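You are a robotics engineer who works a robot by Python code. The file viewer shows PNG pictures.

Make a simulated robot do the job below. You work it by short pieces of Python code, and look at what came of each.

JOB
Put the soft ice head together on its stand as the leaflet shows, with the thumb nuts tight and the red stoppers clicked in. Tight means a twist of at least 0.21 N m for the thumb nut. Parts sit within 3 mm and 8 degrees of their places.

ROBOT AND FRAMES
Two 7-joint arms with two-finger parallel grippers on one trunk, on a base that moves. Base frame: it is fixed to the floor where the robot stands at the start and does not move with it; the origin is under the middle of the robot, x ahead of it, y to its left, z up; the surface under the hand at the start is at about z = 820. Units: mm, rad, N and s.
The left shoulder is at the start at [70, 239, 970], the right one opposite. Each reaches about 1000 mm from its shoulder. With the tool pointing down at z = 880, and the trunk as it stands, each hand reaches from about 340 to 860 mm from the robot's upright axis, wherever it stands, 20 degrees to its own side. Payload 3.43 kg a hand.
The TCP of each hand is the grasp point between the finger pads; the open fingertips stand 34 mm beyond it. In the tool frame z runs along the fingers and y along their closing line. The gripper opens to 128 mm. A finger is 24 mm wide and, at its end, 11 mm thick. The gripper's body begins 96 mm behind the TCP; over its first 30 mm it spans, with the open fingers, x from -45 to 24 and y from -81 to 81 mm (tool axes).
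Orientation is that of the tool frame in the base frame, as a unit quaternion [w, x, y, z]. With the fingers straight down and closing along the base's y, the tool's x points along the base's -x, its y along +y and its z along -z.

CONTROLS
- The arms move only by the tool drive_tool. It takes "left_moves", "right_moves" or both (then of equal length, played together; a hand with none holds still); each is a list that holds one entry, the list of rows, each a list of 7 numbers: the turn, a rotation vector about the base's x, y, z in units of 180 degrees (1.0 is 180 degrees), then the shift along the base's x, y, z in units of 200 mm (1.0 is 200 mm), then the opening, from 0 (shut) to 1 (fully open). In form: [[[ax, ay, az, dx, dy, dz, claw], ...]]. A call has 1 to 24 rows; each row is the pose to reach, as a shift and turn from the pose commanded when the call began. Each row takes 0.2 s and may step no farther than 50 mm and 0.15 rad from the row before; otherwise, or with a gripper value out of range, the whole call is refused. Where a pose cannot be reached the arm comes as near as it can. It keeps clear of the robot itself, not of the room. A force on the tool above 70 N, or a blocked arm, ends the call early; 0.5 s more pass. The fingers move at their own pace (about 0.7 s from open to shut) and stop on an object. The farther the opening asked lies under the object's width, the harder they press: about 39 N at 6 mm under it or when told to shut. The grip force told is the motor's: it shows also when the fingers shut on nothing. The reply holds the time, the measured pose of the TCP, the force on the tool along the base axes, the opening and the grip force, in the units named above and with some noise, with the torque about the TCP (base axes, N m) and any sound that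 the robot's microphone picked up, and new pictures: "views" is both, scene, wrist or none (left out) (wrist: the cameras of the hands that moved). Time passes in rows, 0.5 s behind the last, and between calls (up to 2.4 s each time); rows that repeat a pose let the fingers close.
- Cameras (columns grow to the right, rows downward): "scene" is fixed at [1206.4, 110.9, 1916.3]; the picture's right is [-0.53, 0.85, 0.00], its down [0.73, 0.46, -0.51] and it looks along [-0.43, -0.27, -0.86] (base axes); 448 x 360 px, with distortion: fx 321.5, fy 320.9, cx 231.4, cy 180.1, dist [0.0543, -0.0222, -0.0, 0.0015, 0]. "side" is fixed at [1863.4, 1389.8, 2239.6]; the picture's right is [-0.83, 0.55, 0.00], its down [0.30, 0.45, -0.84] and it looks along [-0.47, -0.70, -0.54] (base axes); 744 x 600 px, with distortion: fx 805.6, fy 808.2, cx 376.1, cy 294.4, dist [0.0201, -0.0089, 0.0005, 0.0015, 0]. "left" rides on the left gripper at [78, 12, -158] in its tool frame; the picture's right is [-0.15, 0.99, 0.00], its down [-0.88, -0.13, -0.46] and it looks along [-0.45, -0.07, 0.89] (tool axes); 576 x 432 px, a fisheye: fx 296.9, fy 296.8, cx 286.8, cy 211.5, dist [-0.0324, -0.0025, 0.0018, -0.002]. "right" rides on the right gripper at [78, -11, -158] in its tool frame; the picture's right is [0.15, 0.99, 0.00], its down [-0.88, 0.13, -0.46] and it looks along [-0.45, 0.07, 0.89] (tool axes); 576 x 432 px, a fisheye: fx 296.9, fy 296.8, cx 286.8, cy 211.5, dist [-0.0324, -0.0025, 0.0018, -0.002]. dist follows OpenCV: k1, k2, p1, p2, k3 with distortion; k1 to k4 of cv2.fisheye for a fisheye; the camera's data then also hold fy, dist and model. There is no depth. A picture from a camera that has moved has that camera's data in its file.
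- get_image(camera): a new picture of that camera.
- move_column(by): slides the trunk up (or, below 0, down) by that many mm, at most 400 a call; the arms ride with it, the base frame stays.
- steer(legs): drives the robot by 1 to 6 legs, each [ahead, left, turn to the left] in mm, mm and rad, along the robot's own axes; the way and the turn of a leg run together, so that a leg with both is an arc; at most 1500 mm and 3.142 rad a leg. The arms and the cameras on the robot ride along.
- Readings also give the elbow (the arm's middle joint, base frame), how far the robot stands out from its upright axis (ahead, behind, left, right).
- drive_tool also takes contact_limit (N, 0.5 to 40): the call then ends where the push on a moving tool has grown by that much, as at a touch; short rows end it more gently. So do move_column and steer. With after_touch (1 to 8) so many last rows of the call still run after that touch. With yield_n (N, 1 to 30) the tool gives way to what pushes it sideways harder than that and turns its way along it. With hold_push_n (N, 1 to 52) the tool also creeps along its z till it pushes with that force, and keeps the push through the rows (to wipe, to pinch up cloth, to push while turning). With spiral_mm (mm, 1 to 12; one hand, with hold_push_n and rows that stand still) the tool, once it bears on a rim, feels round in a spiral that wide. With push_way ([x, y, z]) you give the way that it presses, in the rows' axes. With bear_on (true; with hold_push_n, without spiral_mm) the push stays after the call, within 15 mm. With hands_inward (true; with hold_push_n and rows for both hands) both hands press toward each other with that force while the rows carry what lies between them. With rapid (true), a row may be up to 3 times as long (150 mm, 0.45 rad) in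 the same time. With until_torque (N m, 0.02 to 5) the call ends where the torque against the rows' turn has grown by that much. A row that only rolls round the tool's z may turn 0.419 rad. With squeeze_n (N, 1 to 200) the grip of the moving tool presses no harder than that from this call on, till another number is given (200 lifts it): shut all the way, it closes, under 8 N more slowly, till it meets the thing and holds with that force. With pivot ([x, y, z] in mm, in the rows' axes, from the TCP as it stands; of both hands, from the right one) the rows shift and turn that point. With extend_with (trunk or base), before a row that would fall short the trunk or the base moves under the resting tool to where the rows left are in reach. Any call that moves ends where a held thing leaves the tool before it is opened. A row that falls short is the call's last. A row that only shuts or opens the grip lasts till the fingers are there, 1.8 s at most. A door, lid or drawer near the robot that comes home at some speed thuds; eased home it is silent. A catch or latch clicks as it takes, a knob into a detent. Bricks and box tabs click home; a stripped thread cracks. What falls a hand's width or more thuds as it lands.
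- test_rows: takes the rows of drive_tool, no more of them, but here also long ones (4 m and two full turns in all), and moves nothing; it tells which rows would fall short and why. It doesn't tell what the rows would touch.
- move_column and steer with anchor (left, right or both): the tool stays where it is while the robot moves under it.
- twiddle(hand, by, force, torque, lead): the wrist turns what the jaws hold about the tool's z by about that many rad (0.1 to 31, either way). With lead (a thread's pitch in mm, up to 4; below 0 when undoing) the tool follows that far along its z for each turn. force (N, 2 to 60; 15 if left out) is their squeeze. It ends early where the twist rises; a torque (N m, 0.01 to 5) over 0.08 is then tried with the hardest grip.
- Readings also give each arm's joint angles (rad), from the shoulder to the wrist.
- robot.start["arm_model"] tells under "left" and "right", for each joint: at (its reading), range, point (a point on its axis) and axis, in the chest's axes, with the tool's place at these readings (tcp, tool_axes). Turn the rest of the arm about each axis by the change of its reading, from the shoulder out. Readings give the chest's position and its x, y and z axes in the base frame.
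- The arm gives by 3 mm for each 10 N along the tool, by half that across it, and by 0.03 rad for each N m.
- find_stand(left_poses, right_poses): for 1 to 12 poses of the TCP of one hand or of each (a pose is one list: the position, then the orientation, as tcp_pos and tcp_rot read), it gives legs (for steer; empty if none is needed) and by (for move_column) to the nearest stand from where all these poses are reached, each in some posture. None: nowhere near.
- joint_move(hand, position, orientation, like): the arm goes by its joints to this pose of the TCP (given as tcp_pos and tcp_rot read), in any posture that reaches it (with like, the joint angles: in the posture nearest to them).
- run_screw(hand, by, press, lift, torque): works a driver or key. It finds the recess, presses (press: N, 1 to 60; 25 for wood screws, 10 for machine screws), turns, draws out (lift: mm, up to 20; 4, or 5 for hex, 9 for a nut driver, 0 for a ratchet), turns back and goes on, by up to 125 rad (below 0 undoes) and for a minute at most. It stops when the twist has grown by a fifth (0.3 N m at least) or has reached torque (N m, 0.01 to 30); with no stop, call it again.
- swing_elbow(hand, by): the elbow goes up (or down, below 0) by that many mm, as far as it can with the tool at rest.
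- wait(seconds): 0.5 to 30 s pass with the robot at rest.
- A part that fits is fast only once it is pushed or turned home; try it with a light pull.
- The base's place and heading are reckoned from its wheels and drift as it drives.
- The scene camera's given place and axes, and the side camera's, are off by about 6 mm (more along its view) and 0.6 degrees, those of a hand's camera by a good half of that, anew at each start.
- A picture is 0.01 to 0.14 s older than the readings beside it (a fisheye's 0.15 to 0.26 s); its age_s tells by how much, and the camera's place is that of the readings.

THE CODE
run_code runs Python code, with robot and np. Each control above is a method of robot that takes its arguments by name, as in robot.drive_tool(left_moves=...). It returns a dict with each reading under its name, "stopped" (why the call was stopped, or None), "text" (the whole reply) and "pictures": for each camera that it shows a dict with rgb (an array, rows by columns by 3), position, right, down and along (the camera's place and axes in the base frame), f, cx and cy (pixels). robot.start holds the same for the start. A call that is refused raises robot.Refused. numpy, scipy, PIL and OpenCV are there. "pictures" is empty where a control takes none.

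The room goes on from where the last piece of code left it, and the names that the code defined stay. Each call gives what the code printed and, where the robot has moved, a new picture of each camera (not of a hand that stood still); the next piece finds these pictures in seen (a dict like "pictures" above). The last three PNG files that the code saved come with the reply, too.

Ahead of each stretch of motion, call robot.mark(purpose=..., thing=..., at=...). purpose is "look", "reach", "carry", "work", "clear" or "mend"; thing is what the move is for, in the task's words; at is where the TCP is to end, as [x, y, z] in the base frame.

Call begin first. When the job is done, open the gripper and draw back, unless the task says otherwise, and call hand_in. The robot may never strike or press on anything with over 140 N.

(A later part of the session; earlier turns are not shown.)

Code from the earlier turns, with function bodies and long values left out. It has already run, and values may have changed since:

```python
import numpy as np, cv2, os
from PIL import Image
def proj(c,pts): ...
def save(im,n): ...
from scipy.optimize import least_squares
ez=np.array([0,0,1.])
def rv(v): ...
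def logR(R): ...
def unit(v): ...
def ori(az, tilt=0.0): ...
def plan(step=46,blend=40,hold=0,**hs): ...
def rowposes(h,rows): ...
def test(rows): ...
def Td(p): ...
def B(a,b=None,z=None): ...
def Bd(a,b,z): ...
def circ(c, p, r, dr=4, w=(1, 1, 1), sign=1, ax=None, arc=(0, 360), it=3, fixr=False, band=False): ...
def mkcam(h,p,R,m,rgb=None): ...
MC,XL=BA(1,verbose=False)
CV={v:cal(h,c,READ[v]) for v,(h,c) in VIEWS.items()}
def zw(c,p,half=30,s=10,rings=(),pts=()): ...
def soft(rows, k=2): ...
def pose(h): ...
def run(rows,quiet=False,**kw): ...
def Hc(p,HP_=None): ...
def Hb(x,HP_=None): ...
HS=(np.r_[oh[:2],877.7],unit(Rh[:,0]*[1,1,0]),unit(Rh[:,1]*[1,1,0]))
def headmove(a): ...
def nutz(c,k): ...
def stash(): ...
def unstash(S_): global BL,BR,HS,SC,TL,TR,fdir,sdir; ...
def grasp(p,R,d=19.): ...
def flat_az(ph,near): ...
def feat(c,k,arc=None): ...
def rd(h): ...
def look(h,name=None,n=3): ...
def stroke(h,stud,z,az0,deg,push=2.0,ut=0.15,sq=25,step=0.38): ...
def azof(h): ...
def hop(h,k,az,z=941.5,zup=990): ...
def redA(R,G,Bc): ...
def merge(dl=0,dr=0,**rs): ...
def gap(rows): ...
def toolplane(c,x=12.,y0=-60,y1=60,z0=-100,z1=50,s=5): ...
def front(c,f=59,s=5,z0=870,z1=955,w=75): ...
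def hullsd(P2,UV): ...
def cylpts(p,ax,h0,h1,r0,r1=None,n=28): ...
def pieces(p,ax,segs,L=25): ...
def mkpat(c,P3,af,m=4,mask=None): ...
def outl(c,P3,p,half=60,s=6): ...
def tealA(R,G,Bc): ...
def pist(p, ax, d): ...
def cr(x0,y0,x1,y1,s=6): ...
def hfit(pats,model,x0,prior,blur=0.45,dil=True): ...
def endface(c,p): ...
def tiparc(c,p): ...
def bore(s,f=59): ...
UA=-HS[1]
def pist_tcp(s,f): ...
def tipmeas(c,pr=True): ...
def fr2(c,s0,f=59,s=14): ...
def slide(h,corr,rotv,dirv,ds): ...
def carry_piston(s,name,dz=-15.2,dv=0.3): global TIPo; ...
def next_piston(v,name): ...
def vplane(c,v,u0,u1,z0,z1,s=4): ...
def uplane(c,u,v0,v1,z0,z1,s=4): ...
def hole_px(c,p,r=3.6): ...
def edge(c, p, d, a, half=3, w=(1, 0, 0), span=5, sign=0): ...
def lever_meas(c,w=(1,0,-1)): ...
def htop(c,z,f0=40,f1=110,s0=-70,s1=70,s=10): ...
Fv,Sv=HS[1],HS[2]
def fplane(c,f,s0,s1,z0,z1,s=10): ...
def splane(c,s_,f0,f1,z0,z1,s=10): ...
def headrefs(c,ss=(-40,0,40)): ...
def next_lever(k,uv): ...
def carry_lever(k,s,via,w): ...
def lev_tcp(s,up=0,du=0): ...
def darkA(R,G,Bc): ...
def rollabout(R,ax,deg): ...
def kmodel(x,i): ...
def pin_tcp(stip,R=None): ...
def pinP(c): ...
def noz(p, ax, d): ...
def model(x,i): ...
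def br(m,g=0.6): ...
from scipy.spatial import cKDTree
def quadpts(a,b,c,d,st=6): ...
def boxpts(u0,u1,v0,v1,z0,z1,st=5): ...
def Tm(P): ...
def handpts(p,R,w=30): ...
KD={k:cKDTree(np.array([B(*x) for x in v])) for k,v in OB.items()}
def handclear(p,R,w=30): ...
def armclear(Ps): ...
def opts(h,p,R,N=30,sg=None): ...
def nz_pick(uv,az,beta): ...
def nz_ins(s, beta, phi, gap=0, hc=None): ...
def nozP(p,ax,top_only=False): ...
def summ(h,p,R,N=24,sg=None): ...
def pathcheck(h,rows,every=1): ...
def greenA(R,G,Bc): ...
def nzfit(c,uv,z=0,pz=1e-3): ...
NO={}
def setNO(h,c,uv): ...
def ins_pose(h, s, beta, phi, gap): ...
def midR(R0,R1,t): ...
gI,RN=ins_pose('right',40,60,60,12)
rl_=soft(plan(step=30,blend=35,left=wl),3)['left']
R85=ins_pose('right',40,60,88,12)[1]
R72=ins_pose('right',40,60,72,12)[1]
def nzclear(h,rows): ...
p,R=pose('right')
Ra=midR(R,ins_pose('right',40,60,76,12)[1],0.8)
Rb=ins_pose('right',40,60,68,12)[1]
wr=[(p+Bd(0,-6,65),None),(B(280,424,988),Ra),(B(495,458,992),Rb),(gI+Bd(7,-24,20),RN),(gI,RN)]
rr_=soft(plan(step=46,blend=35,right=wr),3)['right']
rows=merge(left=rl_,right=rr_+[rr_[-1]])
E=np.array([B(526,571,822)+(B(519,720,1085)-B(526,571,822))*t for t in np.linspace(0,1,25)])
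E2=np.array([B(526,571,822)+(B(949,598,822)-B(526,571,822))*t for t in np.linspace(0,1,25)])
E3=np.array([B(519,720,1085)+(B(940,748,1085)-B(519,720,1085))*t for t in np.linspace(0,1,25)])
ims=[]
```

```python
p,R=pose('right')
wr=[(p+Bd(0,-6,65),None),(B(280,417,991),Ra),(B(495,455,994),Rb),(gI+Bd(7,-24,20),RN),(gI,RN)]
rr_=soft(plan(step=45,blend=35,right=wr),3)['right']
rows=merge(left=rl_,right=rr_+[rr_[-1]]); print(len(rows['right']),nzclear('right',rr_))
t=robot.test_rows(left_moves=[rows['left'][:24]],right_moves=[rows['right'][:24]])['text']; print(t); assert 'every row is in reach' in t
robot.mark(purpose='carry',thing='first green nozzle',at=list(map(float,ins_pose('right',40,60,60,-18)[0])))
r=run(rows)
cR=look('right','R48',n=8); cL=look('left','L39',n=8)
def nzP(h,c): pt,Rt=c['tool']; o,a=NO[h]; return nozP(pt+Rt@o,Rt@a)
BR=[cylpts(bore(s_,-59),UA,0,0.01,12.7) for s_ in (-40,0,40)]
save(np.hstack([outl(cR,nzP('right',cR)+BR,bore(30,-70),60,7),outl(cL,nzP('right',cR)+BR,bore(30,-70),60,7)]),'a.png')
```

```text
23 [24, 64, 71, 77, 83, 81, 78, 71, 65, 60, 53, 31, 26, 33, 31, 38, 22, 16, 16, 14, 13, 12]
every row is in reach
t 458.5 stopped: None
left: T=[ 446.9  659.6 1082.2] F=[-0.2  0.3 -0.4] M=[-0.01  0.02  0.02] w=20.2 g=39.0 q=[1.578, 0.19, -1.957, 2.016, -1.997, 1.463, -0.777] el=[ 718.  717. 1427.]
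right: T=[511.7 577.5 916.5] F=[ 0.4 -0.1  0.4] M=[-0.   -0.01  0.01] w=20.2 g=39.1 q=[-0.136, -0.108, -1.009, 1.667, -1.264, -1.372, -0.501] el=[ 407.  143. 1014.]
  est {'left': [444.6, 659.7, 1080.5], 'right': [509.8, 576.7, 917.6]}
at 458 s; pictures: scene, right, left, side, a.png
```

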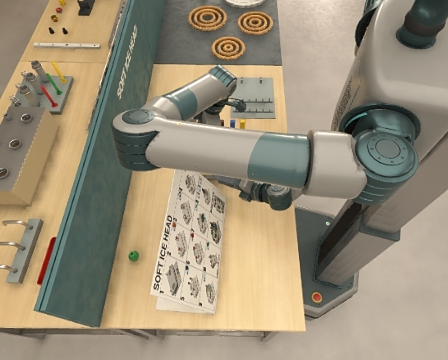

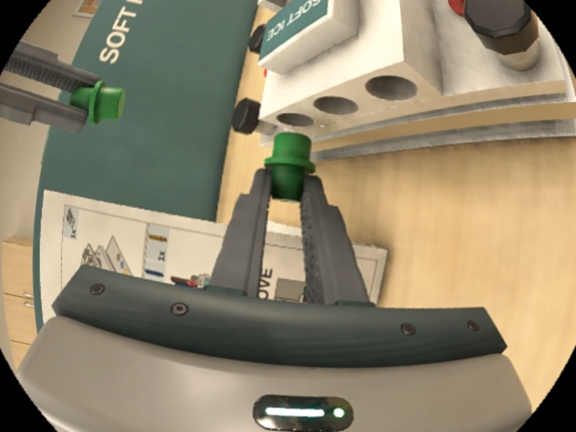

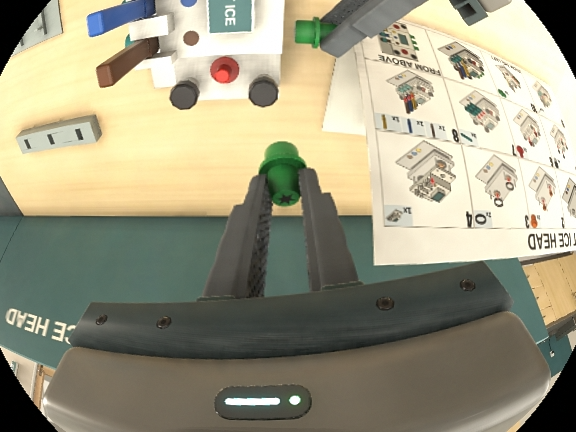

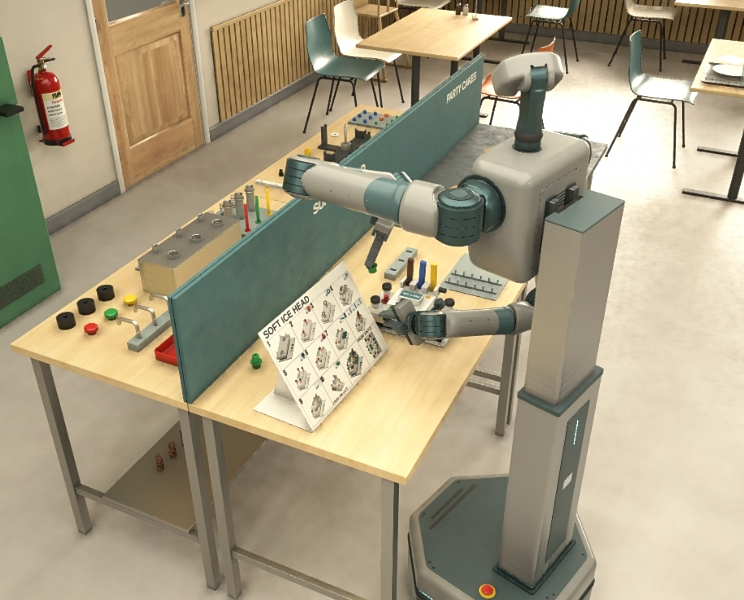

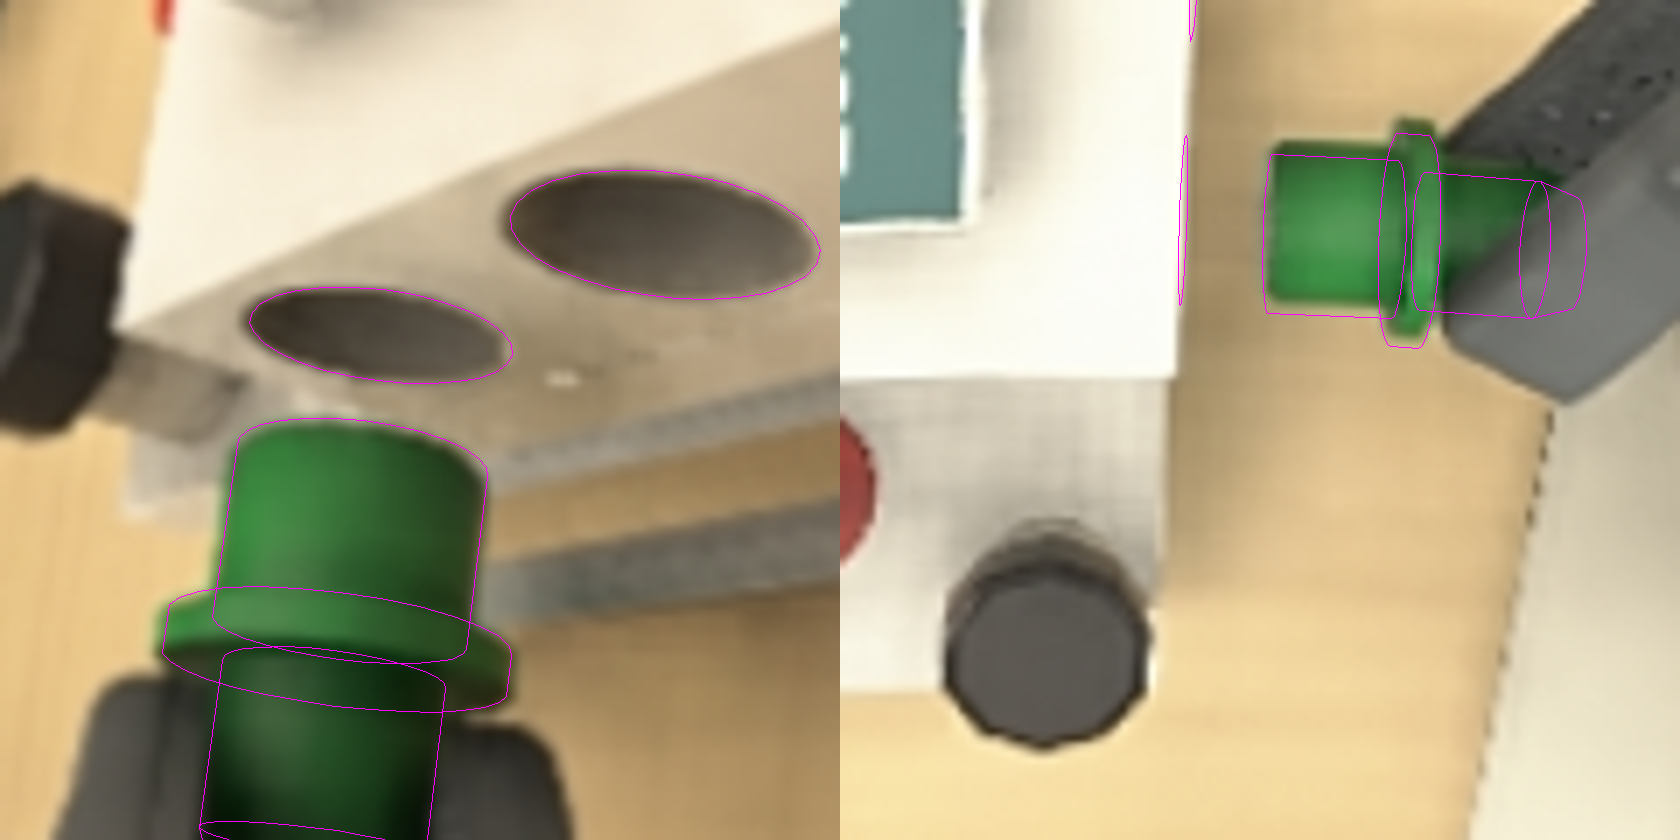

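```python
def bore_pnp(c,ss=(-40,0,40),rot=0.002,arcs={}):
    ob=[]
    for s_ in ss:
        p,r_,e=circ(c,bore(s_,-59),12.7,dr=3,ax=(Sv,ez),arc=arcs.get(s_,(0,360)),fixr=s_ in arcs); ob.append((s_,proj(c,p),r_)); print('  bore',Hc(p,HS).round(2),round(r_,2),round(e,2))
    pt=c['tool'][0]
    cm=lambda x:mkcam(c['hand'],pt+x[:3],rv(x[3:])@c['tool'][1],MC[c['hand']],c['rgb'])
    f=lambda x:np.r_[np.concatenate([(proj(cm(x),bore(s_,-59))-uv)/.25 for s_,uv,r_ in ob]),x[3:]/rot,x[:3]/1.5]
    s=least_squares(f,np.zeros(6),x_scale=[1,1,1,.002,.002,.002]); cc=cm(s.x); print('shift',Td(s.x[:3]).round(2),np.degrees(Td(s.x[3:])).round(2),'res',np.abs(s.fun[:-6]*.25).max().round(2)); return cc
def plug(h,c): pt,Rt=c['tool']; o,a=NO[h]; return Hc(pt+Rt@o,HS).round(2),np.degrees([(Rt@a)@Sv,(Rt@a)[2]]).round(2)
print(plug('right',cR)); c2=bore_pnp(cR); print(plug('right',c2))
print('left cam: dn',Hc(circ(cL,XL['dn'],7.7,dr=2.5)[0],HS).round(2),Hc(XL['dn'],HS).round(2))
print('far edge',[round(60+edge(cL,Hb((f,60,48),HS),Sv,Fv,w=(1,1,1),span=4),2) for f in (-50,-30)],'rear edge',round(-59+edge(cL,Hb((-59,40,48),HS),Fv,Sv,w=(0,0,1),span=8),2))
for w in [(1,-1,0),(1,0,0)]:
    print('plug sides',[round(40+sg*12+edge(cL,Hb((-78,40+sg*11.7,30.5+sg*3),HS),Sv,Fv,w=w,span=4,half=4),2) for sg in (1,-1)])
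print('plug end',round(-71+edge(cL,Hb((-71,40,30.5),HS),Fv,Sv,w=(1,-1,0),span=4,half=4),2))
pt,Rt=cL['tool']; o,a=NO['left']; P0=nozP(pt+Rt@o,Rt@a)
save(np.hstack([outl(cR,P0,pt+Rt@o,40,8),outl(c2,P0,pt+Rt@o,40,8)]),'a.png')
```

```text
(array([-70.41,  41.8 ,  29.57]), array([-0.35,  0.05]))
  bore [-59.   -39.45  30.79] 12.86 0.07
  bore [-59.     0.52  30.89] 12.82 0.12
  bore [-59.    40.4   31.14] 12.61 0.15
shift [-0.08 -0.4  -0.57] [0.03 0.   0.04] res 0.12
(array([-70.34,  41.43,  28.99]), array([-0.39,  0.06]))
left cam: dn [26.7  39.52 48.  ] [25.45 40.3  48.  ]
far edge [59.61, 59.41] rear edge -58.41
plug sides [51.61, 27.65]
plug sides [51.87, 27.23]
plug end -71.12
at 458 s; pictures: a.png
```

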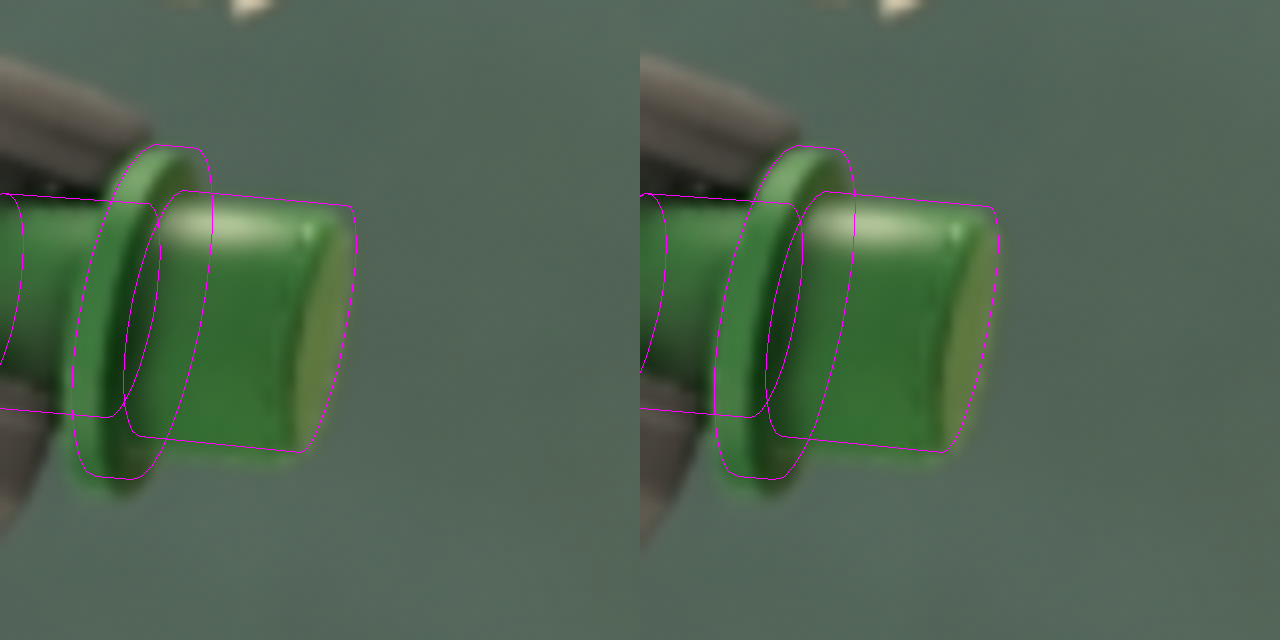

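```python
robot.mark(purpose='work',thing='first green nozzle',at=list(map(float,ins_pose('right',40,60,60,-18)[0])))
r=run({'right':slide('right',(0,-0.55,0.7),[0,0,0],-UA,[3,6,9,11.5,14,17,21,25,28,30.5,33])},contact_limit=10)
cR=look('right','R49',n=6); cL=look('left','L40',n=6); print(plug('right',cR))
save(np.hstack([outl(cR,nzP('right',cR),bore(30,-70),60,7),zw(cL,bore(30,-70),60,7)]),'a.png')
```

```text
t 461.3 stopped: None
right: T=[482.8 576.1 918.7] F=[ 5.8  2.7 -1.8] M=[-0.03  0.14  0.11] w=20.2 g=39.0 q=[-0.141, -0.051, -0.979, 1.737, -1.225, -1.347, -0.525] el=[ 382.  135. 1010.]
  est {'right': [478.5, 576.4, 918.5]}
(array([-40.49,  41.41,  30.44]), array([-0.67,  0.37]))
at 461 s; pictures: scene, right, side, a.png
```

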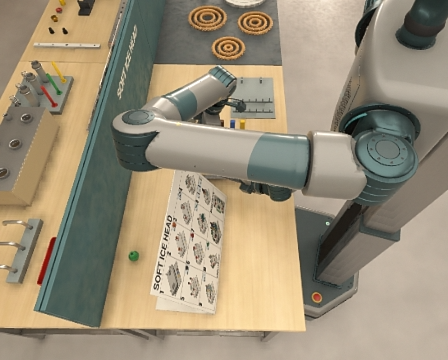

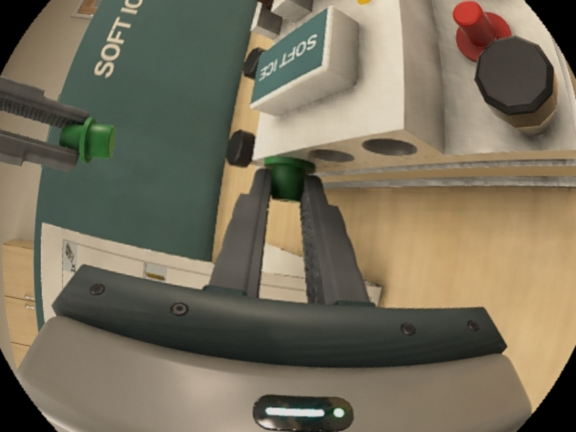

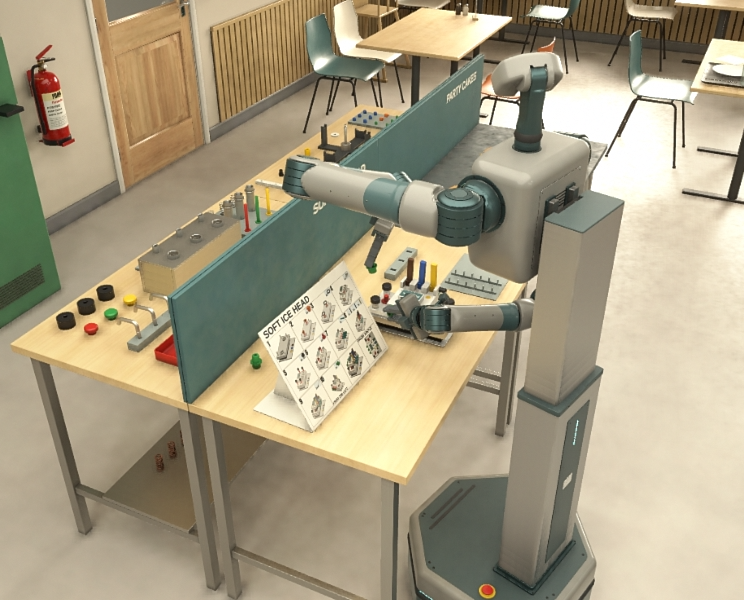

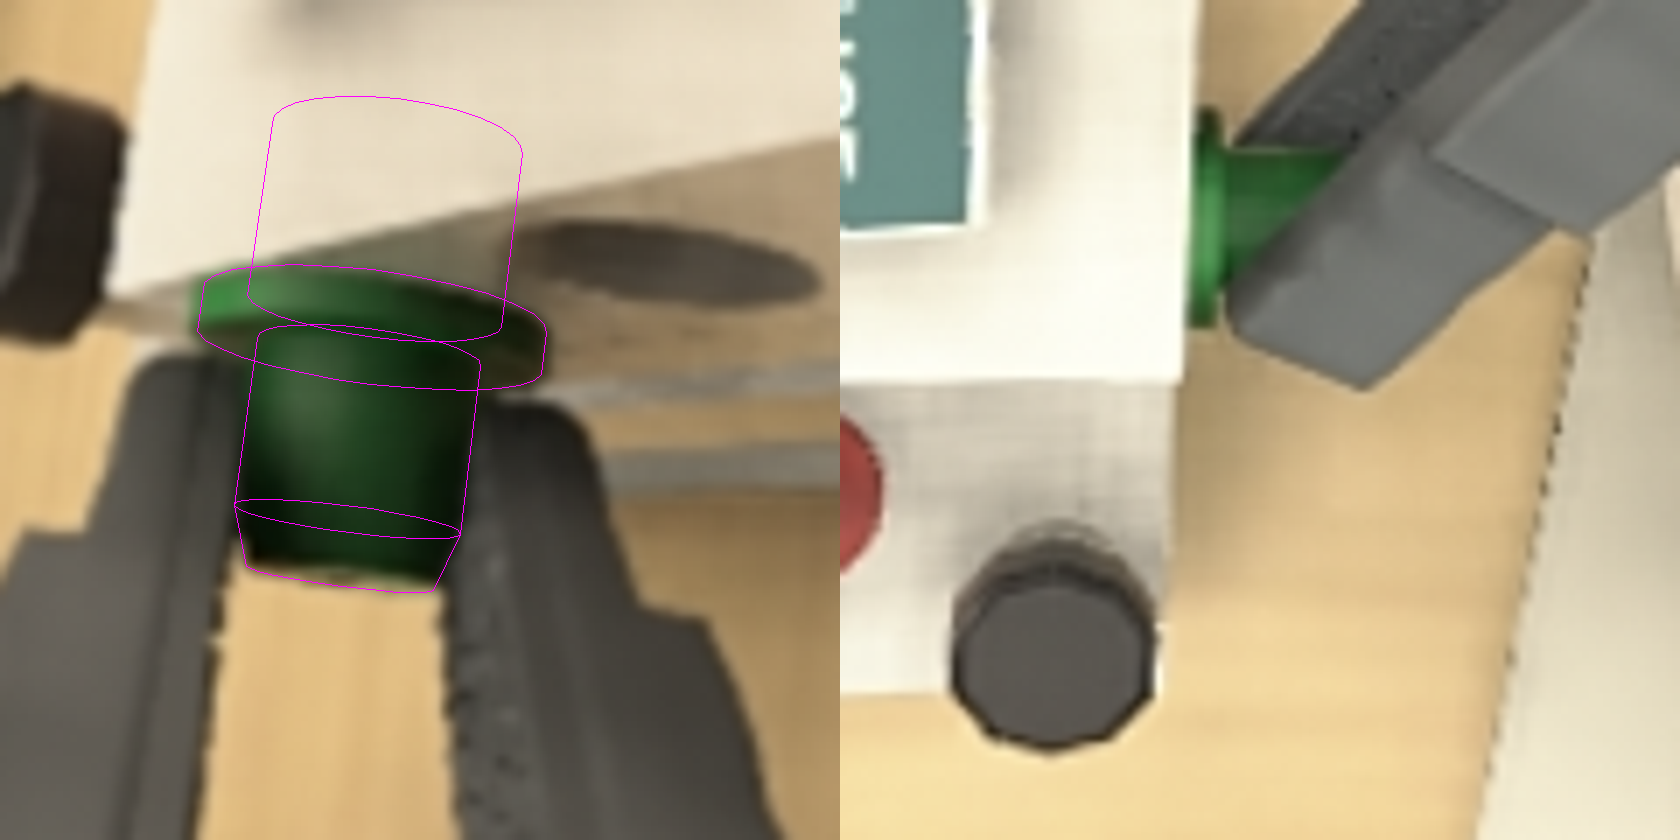

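```python
r=run({'right':slide('right',(0,0.3,-0.3),[0,0,0],-UA,[1.5,3,3])})
c1=look('right',n=4); print(plug('right',c1))
r=run({'right':slide('right',(0,0,0),[0,0,0],UA,[3.5,7,7])})
cR=look('right','R50',n=4); cL=look('left','L41',n=6); print(plug('right',cR))
for c in (CV['L40'],cL): print('flange outer face',round(-63+edge(c,Hb((-63,40+14,30.5+6),HS),Fv,Sv,w=(1,-.6,0),span=1,half=3,sign=-1),2),'rear edge',round(-59+edge(c,Hb((-59,0,48),HS),Fv,Sv,w=(0,0,1),span=8),2))
save(np.hstack([zw(CV['L40'],bore(40,-65),25,14),zw(cL,bore(40,-65),25,14)]),'a.png')
```

```text
t 462.0 stopped: None
right: T=[482.8 576.2 918.8] F=[11.   1.8 -1.9] M=[0.   0.26 0.13] w=20.2 g=39.0 q=[-0.141, -0.052, -0.976, 1.742, -1.216, -1.351, -0.536] el=[ 383.  135. 1011.]
  est {'right': [477.5, 576.2, 918.5]}
(array([-40.6 ,  41.21,  30.29]), array([-0.58,  0.44]))
t 463.2 stopped: None
right: T=[484.5 576.  918. ] F=[-0.1  1.2  0.2] M=[0.02 0.03 0.03] w=20.2 g=38.8 q=[-0.14, -0.066, -0.977, 1.723, -1.23, -1.36, -0.534] el=[ 388.  138. 1011.]
  est {'right': [482.9, 576.3, 918.5]}
(array([-43.08,  40.51,  30.65]), array([-0.07, -0.16]))
flange outer face -63.42 rear edge -58.89
flange outer face -64.82 rear edge -59.21
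at 463 s; pictures: scene, side, a.png
```

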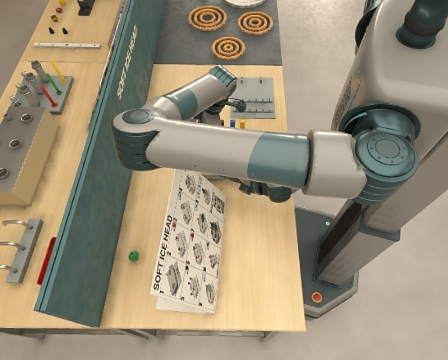

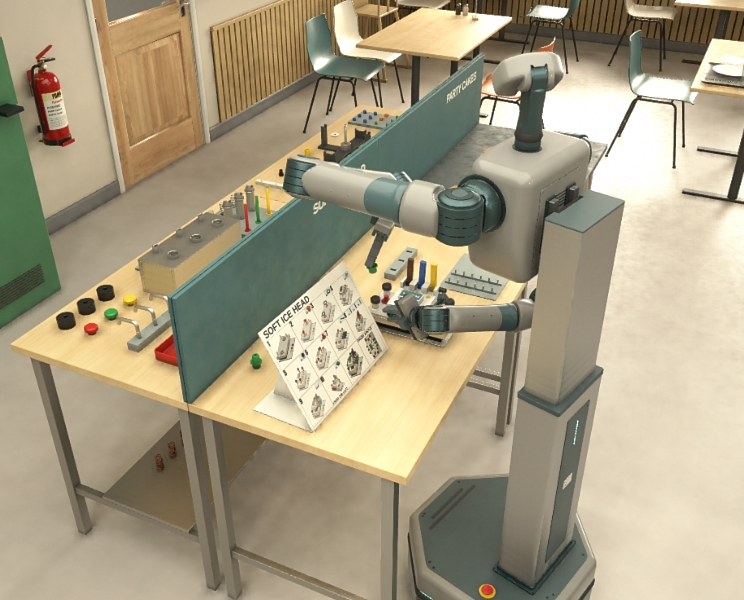

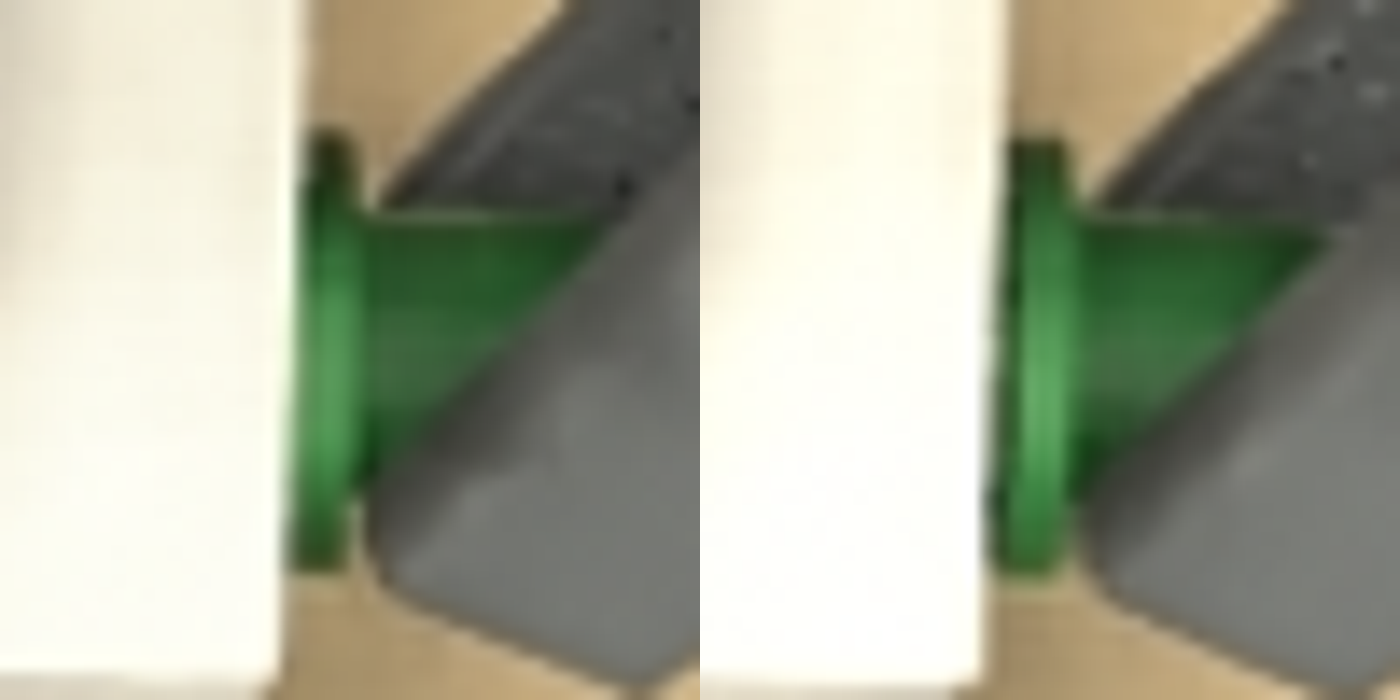

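```python
robot.mark(purpose='work',thing='first green nozzle',at=list(map(float,ins_pose('right',40,60,60,-18)[0])))
r=run({'right':slide('right',(0,0.3,0),[0,0,0],-UA,[2.5,5,5,3])+[slide('right',(0,0.3,0),[0,0,0],-UA,[3])[0][:6]+[29/128]]})
cL=look('left','L42',n=6); cR=look('right','R51',n=6)
save(np.hstack([zw(cL,bore(40,-65),25,14),zw(cR,bore(40,-70),50,7)]),'a.png')
def addob(k,P): KD[k]=cKDTree(P)
def nzsurf(s): return np.vstack([cylpts(bore(s,-59),UA,h,h+.01,r_) for h,r_ in [(0,16.3),(4,16.3)]+[(h,10.5) for h in range(6,27,3)]])
addob('nz',nzsurf(40))
p,R=pose('right'); RPK=midR(R,ori(90,45),0.45)
wr=[(p-R[:,2]*55,None,29),(B(495,450,995),Rb,29),(B(300,405,1000),Ra,29),(B(190,400,1000),midR(Ra,ori(90,55),0.5),40)]
rr_=soft(plan(step=46,blend=30,right=wr),2)['right']; pathcheck('right',rr_,2)
gL,RNL=ins_pose('left',0,30,58,12); p,R=pose('left')
wl=[(B(475,555,1060),midR(R,RNL,0.3)),(gL+Bd(14,-38,45),RNL),(gL,RNL)]
rl_=soft(plan(step=44,blend=30,left=wl),3)['left']; pathcheck('left',rl_,2); print(nzclear('left',rl_))
rows=merge(dl=6,left=rl_+[rl_[-1]],right=rr_); print(gap(rows)); test(rows)
```

```text
t 464.7 stopped: None
right: T=[481.7 576.6 919.6] F=[2.  1.1 2.7] M=[-0.03 -0.02  0.03] w=29.7 g=1.7 q=[-0.141, -0.058, -0.976, 1.733, -1.23, -1.353, -0.531] el=[ 385.  134. 1012.]
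  est {'right': [480.0, 576.5, 919.2]}
0 [491. 559. 929.] {'leaf': 47, 'part': 353, 'head': 17, 'nz': 7, 'tab': 68} arm 142 [ 390.  125. 1013.] [-0.2 -0.1 -1.   1.8 -1.3 -1.4 -0.5] 
2 [500. 487. 972.] {'leaf': 114, 'part': 425, 'head': 29, 'nz': 81, 'tab': 105} arm 206 [ 381.   64. 1021.] [-0.3  0.  -1.1  1.9 -1.4 -1.4 -0.5] 
4 [446. 439. 996.] {'leaf': 181, 'part': 474, 'head': 37, 'nz': 123, 'tab': 127} arm 221 [ 319.   16. 1032.] [-0.4  0.2 -1.1  2.1 -1.5 -1.4 -0.4] 
6 [361. 419. 998.] {'leaf': 241, 'part': 495, 'head': 39, 'nz': 164, 'tab': 132} arm 215 [ 231.  -11. 1054.] [-0.4  0.4 -1.   2.3 -1.3 -1.4 -0.2] 
8 [ 284.  404. 1000.] {'leaf': 303, 'part': 511, 'head': 49, 'nz': 220, 'tab': 136} arm 233 [ 146.  -29. 1095.] [-0.4  0.6 -0.9  2.4 -1.2 -1.3  0.1] 
10 [ 238.  402. 1000.] {'leaf': 334, 'part': 514, 'head': 75, 'nz': 249, 'tab': 137} arm 245 [  88.  -32. 1134.] [-0.5  0.8 -0.8  2.5 -1.  -1.2  0.3] 
12 [ 198.  400. 1000.] {'leaf': 362, 'part': 516, 'head': 104, 'nz': 277, 'tab': 136} arm 259 [  44.  -40. 1181.] [-0.5  0.9 -0.7  2.5 -0.8 -1.1  0.6] MISS
14 [ 190.  400. 1000.] {'leaf': 368, 'part': 517, 'head': 111, 'nz': 282, 'tab': 136} arm 264 [  47.  -52. 1188.] [-0.6  0.9 -0.6  2.5 -0.7 -1.   0.6] MISS
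0 [ 449.  645. 1078.] {'leaf': 57, 'part': 284, 'head': 103, 'nz': 125, 'tab': 220} arm 220 [ 728.  718. 1416.] [ 1.6  0.2 -2.   2.1 -2.   1.4 -0.7] 
2 [ 465.  589. 1067.] {'leaf': 83, 'part': 334, 'head': 94, 'nz': 104, 'tab': 206} arm 216 [ 768.  718. 1375.] [ 1.5  0.3 -2.   2.3 -2.3  1.4 -0.4] 
4 [ 480.  551. 1051.] {'leaf': 104, 'part': 366, 'head': 89, 'nz': 99, 'tab': 189} arm 174 [ 816.  705. 1318.] [ 1.3  0.4 -2.   2.4 -2.7  1.4 -0.2] 
6 [ 493.  539. 1028.] {'leaf': 102, 'part': 374, 'head': 71, 'nz': 82, 'tab': 167} arm 186 [ 979.  473. 1095.] [ 0.3  0.6 -1.1  2.5 -2.8  1.4 -1. ] MISS
8 [ 506.  528. 1005.] {'leaf': 100, 'part': 385, 'head': 57, 'nz': 72, 'tab': 145} arm 231 [ 814.  169. 1024.] [-0.4  0.  -0.2  2.4 -2.7  1.3 -2. ] 
10 [519. 517. 981.] {'leaf': 99, 'part': 398, 'head': 50, 'nz': 70, 'tab': 122} arm 219 [ 857.  127. 1045.] [-0.5  0.1 -0.2  2.3 -2.4  1.  -2.1] 
12 [528. 517. 948.] {'leaf': 83, 'part': 402, 'head': 45, 'nz': 58, 'tab': 64} arm 193 [ 902.  128. 1055.] [-0.5  0.2 -0.2  2.1 -2.   0.6 -2.3] 
14 [519. 541. 918.] {'leaf': 53, 'part': 378, 'head': 36, 'nz': 27, 'tab': 34} arm 156 [ 895.  157. 1042.] [-0.5  0.2 -0.2  2.  -1.9  0.6 -2.4] 
16 [518. 544. 914.] {'leaf': 49, 'part': 374, 'head': 35, 'nz': 23, 'tab': 29} arm 151 [ 894.  161. 1040.] [-0.5  0.2 -0.2  2.  -1.9  0.6 -2.4] 
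[67, 74, 71, 69, 64, 59, 52, 45, 39, 34, 31, 30, 23, 16, 14, 13, 13]
[188, 198, 211, 229, 237, 249, 254, 259, 267, 272, 288, 309, 327, 336, 341, 345, 349, 355, 361, 365, 367, 368, 368, 368]
24 rows; left hand would fall short: row 13, 14, 15, 16, 17, 18, 19, 20 (row 13: joint 4, 5 at its end (1 is at the shoulder); short by 11.0 mm and 0.087 rad; the last pose is in reach with the trunk moved by -150.0 mm; with extend_with the robot looks for a place from which the rows are in reach)
at 465 s; pictures: scene, right, side, a.png
```

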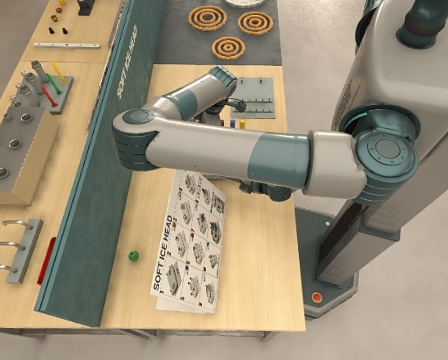

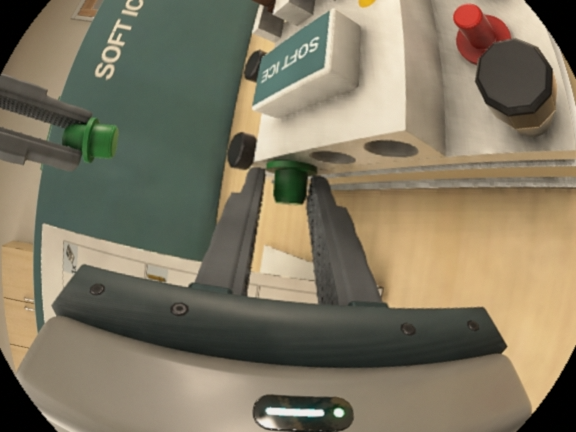

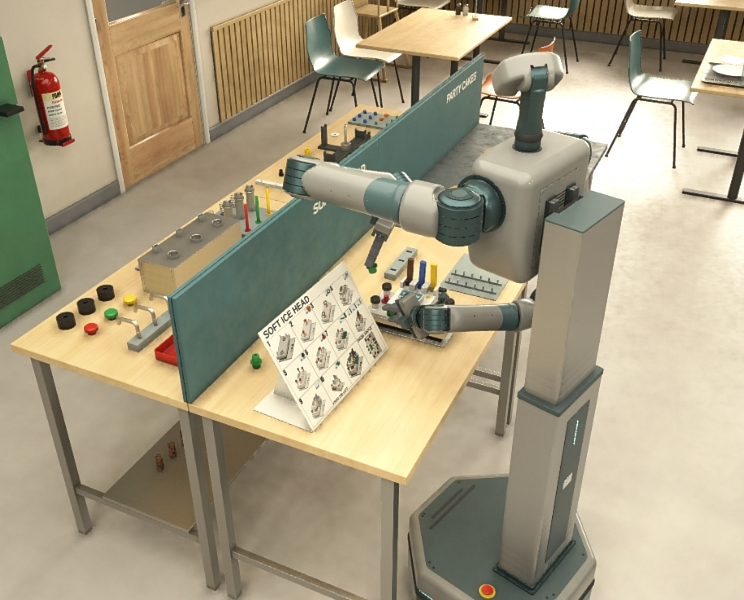

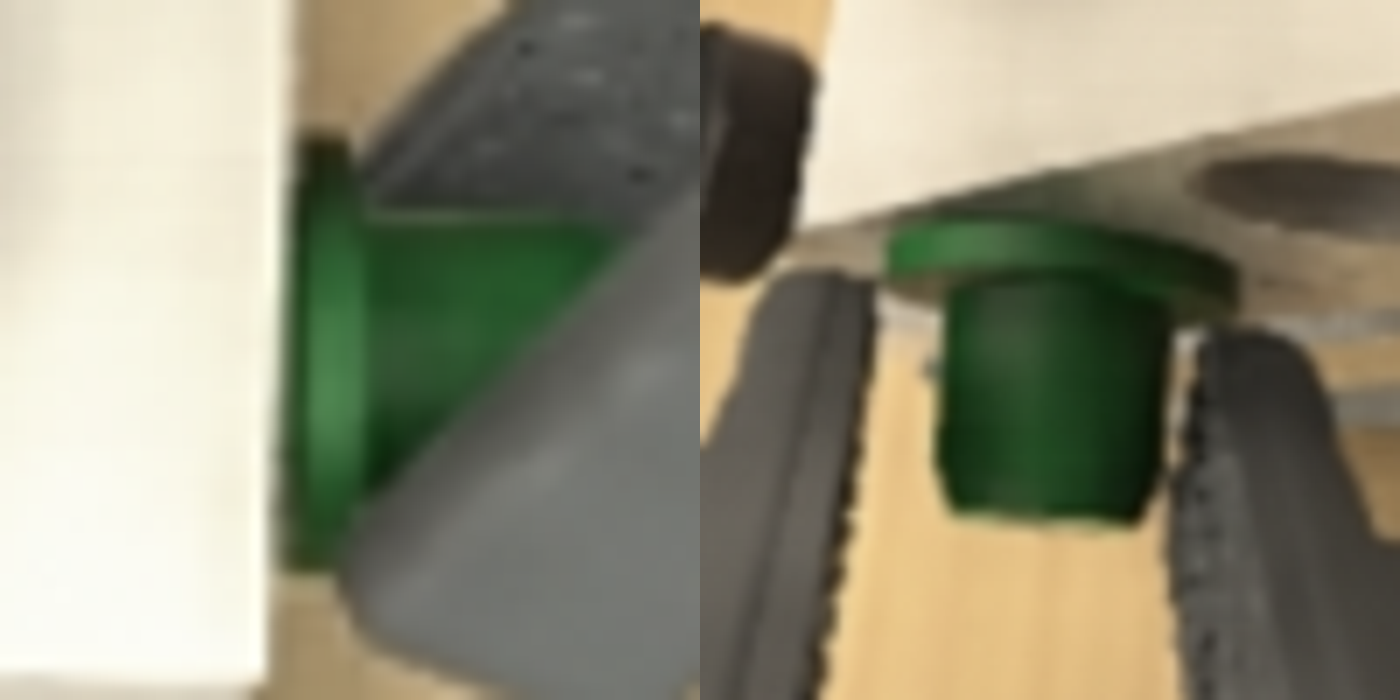

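```python
def nzpose(cams,s,masks=None,x0=None):
    # x: shift f (outward +), s, z of the flange's inner face centre; yaw and sag in degrees
    def axes(x):
        a=unit(UA+Sv*np.tan(np.radians(x[3]))-ez*np.tan(np.radians(x[4]))); c0=bore(s,-59)+UA*x[0]+Sv*x[1]+ez*x[2]; return c0-a*18,a
    segs=[(18,22,16.4,16.4),(22,38,10.3,10.3),(38,43.5,10.3,8.7)]
    mod=lambda x,i:pieces(*axes(x),segs,L=40)
    x0=np.array([0.8,0,-0.5,0,3.]) if x0 is None else x0
    def gA(R,G,Bc):
        q=(G-np.maximum(R,Bc))/(G+1e-6); return np.clip((q+0.05)/0.45,0,1)
    pats=[mkpat(c,mod(x0,0),gA,m=3,mask=None if masks is None else masks[i]) for i,c in enumerate(cams)]
    x,cost=hfit(pats,mod,x0,[2,.7,.7,4,6]); return x,cost,mod(x,0)
c2=bore_pnp(cR,ss=(-40,))
x,cost,P=nzpose([c2],40); print(x.round(2),cost)
save(np.hstack([outl(c2,P,bore(40,-70),35,10),outl(cL,P,bore(40,-70),35,10)]),'a.png')
print(robot.get_image(camera='right').keys())
```

```text
bore [-59.   -38.    28.94] 13.05 0.13
shift [-0.68 -0.64 -0.22] [-0. -0.  0.] res 0.01
[-0.75  1.8  -0.97  1.34  4.25 -0.33] 0.20797971715520328
dict_keys(['stopped', 'text', 'taken', 'pictures'])
at 465 s; pictures: a.png
```

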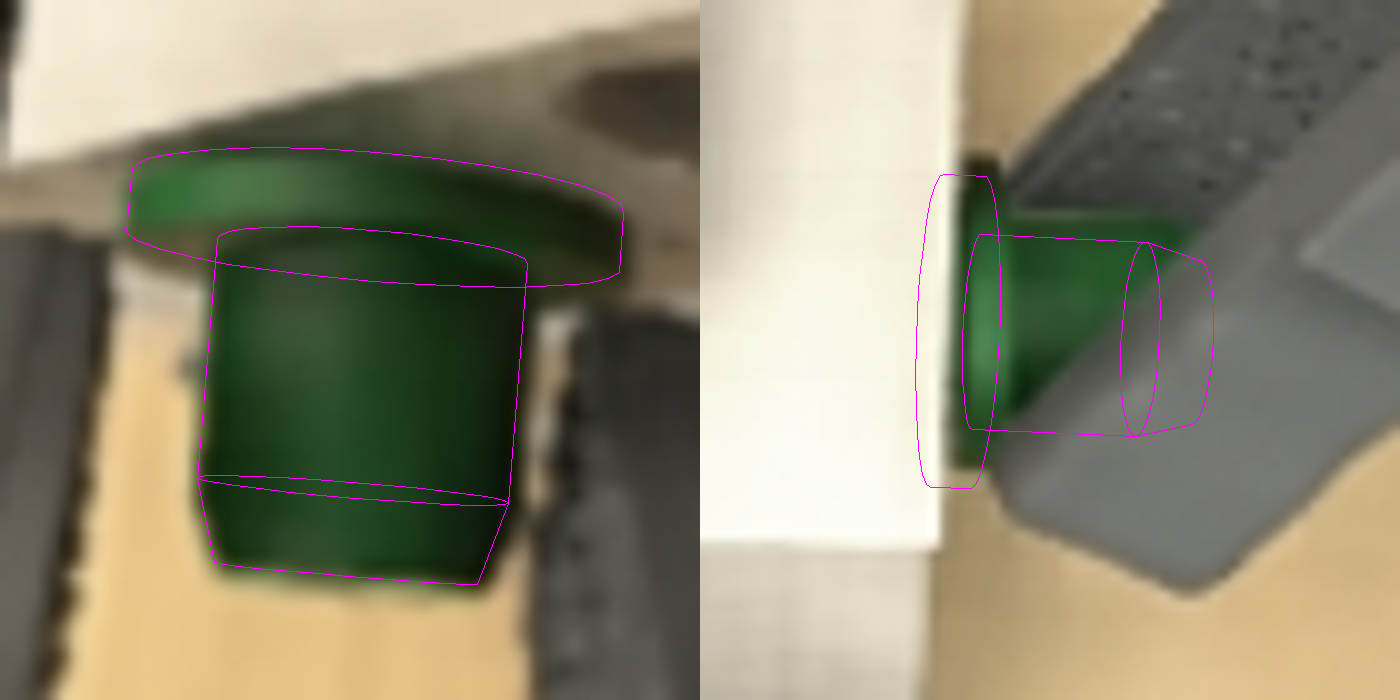

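```python
def minclear(h,rows):
    cs=[handclear(p,R,max(w,21)) for p,R,w in rowposes(h,rows)]
    return {k:min(c[k] for c in cs) for k in cs[0]}
def tst(**rs):
    rr={h+'_moves':[v if len(v)<=24 else [v[int(i)] for i in np.linspace(0,len(v)-1,24)]] for h,v in rs.items()}
    return robot.test_rows(**rr)['text']
p,R=pose('left')
for name,Rm,pm in [('a',ins_pose('left',0,62,20,12)[1],B(505,540,975)),('b',ins_pose('left',0,50,35,12)[1],B(510,530,960)),('c',midR(R,RNL,0.45),B(510,540,965)),('d',midR(R,RNL,0.25),B(505,540,975))]:
    print(name,Td(Rm[:,2]).round(2),Td(Rm[:,0]).round(2),np.degrees(np.linalg.norm(logR(Rm@R.T))).round(),np.degrees(np.linalg.norm(logR(RNL@Rm.T))).round())
    wl=[(B(470,570,1050),midR(R,Rm,0.3)),(pm,Rm),(gL+Bd(10,-22,22),RNL),(gL,RNL)]
    rl_=soft(plan(step=44,blend=30,left=wl),3)['left']; rows=merge(dl=5,left=rl_,right=rr_)
    print('  ',len(rl_),minclear('left',rl_),min(nzclear('left',rl_)),tst(**rows)[:260])
```

```text
a [-0.85  0.18 -0.49] [-0.52 -0.29  0.8 ] 98.0 38.0
   22 {'leaf': 49, 'part': 278, 'head': 35, 'nz': 23, 'tab': 29} 13 every row is in reach
b [-0.86  0.29 -0.41] [-0.5  -0.5   0.71] 93.0 23.0
   20 {'leaf': 49, 'part': 280, 'head': 32, 'nz': 23, 'tab': 29} 12 every row is in reach
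c [-0.49  0.31 -0.82] [-0.48 -0.88 -0.04] 40.0 49.0
   17 {'leaf': 49, 'part': 289, 'head': 34, 'nz': 23, 'tab': 29} 13 left hand would fall short: row 12, 13, 14, 15, 16, 17, 18, 19 (row 12: joint 5 at its end (1 is at the shoulder); short by 20.0 mm and 0.122 rad; the last pose is in reach with the trunk moved by -150.0 mm; with extend_with the robot looks for a place from wh
d [-0.26  0.31 -0.92] [-0.36 -0.91 -0.2 ] 22.0 67.0
   17 {'leaf': 49, 'part': 290, 'head': 34, 'nz': 23, 'tab': 29} 13 left hand would fall short: row 12, 13, 14, 15, 16, 17, 18, 19, 20, 21, 22 (row 12: joint 5 at its end (1 is at the shoulder); short by 7.0 mm and 0.14 rad; the last pose is in reach with the trunk moved by -150.0 mm; with extend_with the robot looks for a pla
at 465 s; pictures: scene, side
```

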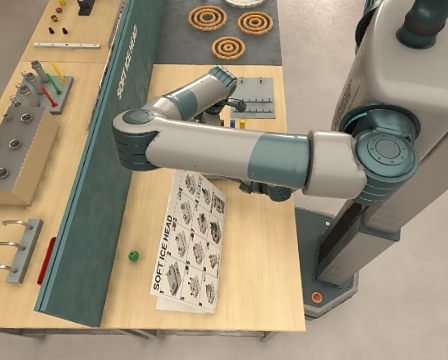

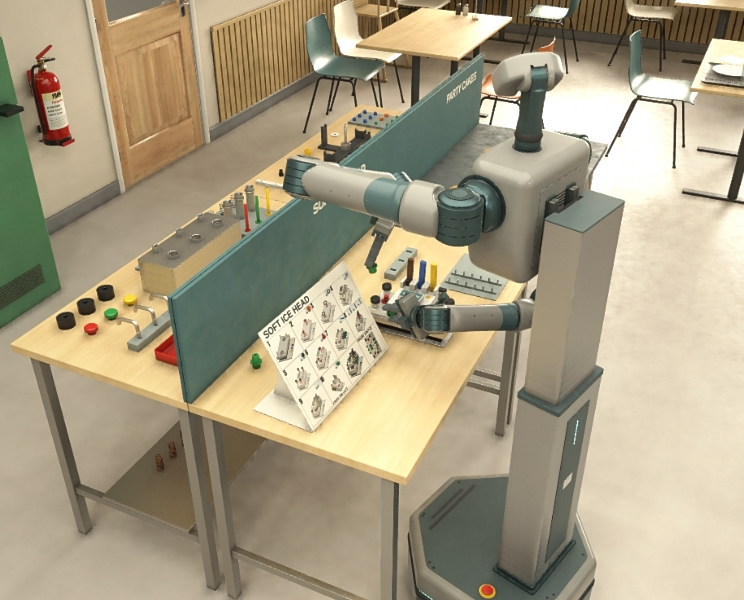

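```python
p,R=pose('left'); Rm=ins_pose('left',0,30,28,12)[1]
wl=[(B(470,570,1050),midR(R,Rm,0.3)),(B(510,532,965),Rm),(gL+Bd(10,-22,22),RNL),(gL,RNL)]
rl_=soft(plan(step=46,blend=30,left=wl),3)['left']; pathcheck('left',rl_,2)
rows=merge(dl=4,left=rl_+[rl_[-1]],right=rr_); print(len(rows['left']),gap(rows)); t=tst(**rows); print(t); assert 'every row is in reach' in t
# distance between the two hands' outlines, row by row
PL=rowposes('left',rows['left']); PR=rowposes('right',rows['right'])
def hp(p,R,w): return np.vstack([handpts(p,R,max(w,21))]+[cylpts(p,R[:,2],z,z+.1,55,n=12) for z in (-140,-180,-236,-280)])
dd=[int(cKDTree(hp(*a)).query(hp(*b))[0].min()) for a,b in zip(PL,PR)]; print(dd); assert min(dd)>40
robot.mark(purpose='carry',thing='second green nozzle',at=list(map(float,ins_pose('left',0,30,58,-18)[0])))
r=run(rows)
cR=look('right','R52',n=6); cL=look('left','L43',n=8)
save(outl(cL,nzP('left',cL)+BR,bore(0,-70),70,6),'a.png')
```

```text
0 [ 448.  646. 1076.] {'leaf': 56, 'part': 279, 'head': 102, 'nz': 124, 'tab': 219} arm 218 [ 729.  718. 1414.] [ 1.6  0.2 -1.9  2.  -2.   1.4 -0.7] 
2 [ 462.  598. 1060.] {'leaf': 77, 'part': 310, 'head': 86, 'nz': 97, 'tab': 200} arm 209 [ 777.  718. 1372.] [ 1.4  0.3 -1.9  2.2 -2.2  1.4 -0.5] 
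4 [ 474.  566. 1041.] {'leaf': 95, 'part': 327, 'head': 77, 'nz': 86, 'tab': 181} arm 176 [ 836.  704. 1321.] [ 1.3  0.5 -1.9  2.3 -2.4  1.3 -0.3] 
6 [ 483.  557. 1022.] {'leaf': 96, 'part': 326, 'head': 64, 'nz': 70, 'tab': 159} arm 141 [ 904.  673. 1273.] [ 1.1  0.6 -1.9  2.4 -2.6  1.1 -0.2] 
8 [ 493.  548. 1002.] {'leaf': 90, 'part': 330, 'head': 50, 'nz': 60, 'tab': 140} arm 134 [ 979.  594. 1196.] [ 0.8  0.7 -1.6  2.3 -2.8  0.9 -0.2] 
10 [502. 540. 982.] {'leaf': 80, 'part': 341, 'head': 40, 'nz': 51, 'tab': 123} arm 174 [1026.  466. 1123.] [ 0.3  0.8 -1.1  2.3 -2.8  0.7 -0.4] 
12 [513. 531. 961.] {'leaf': 77, 'part': 360, 'head': 35, 'nz': 43, 'tab': 104} arm 172 [1038.  367. 1095.] [-0.1  0.7 -0.9  2.2 -2.8  0.4 -0.6] 
14 [521. 526. 947.] {'leaf': 73, 'part': 379, 'head': 38, 'nz': 45, 'tab': 74} arm 180 [1029.  301. 1080.] [-0.2  0.6 -0.7  2.1 -2.8  0.3 -0.9] 
16 [523. 534. 924.] {'leaf': 60, 'part': 385, 'head': 40, 'nz': 35, 'tab': 40} arm 165 [1017.  283. 1073.] [-0.3  0.6 -0.7  2.  -2.8  0.1 -1.2] 
18 [519. 543. 915.] {'leaf': 50, 'part': 376, 'head': 36, 'nz': 24, 'tab': 31} arm 152 [1012.  293. 1069.] [-0.2  0.6 -0.7  2.  -2.8  0.1 -1.2] 
19 [518. 544. 914.] {'leaf': 49, 'part': 374, 'head': 35, 'nz': 23, 'tab': 29} arm 151 [1011.  294. 1069.] [-0.2  0.6 -0.7  2.  -2.8  0.1 -1.2] 
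25 [188, 198, 211, 229, 222, 212, 214, 229, 253, 271, 291, 312, 329, 337, 342, 345, 350, 354, 358, 362, 366, 367, 368, 368, 368]
every row is in reach
[123, 130, 145, 155, 140, 114, 115, 138, 175, 209, 234, 243, 253, 257, 258, 258, 262, 267, 273, 279, 292, 297, 299, 300, 300]
t 472.0 stopped: None
left: T=[520.7 542.5 913.5] F=[-0.1  0.7  0. ] M=[ 0.   -0.02 -0.01] w=20.2 g=38.7 q=[-0.237, 0.583, -0.731, 1.965, -2.784, 0.089, -1.187] el=[1015.  290. 1070.]
right: T=[190.  399.9 998.8] F=[-0.3  0.3 -0.4] M=[ 0.05 -0.   -0.02] w=39.9 g=0.0 q=[-0.501, 0.969, -0.689, 2.48, -0.752, -1.121, 0.677] el=[  24.  -30. 1198.]
  est {'left': [517.4, 543.0, 912.8], 'right': [188.5, 400.0, 999.5]}
at 472 s; pictures: scene, right, left, side, a.png
```

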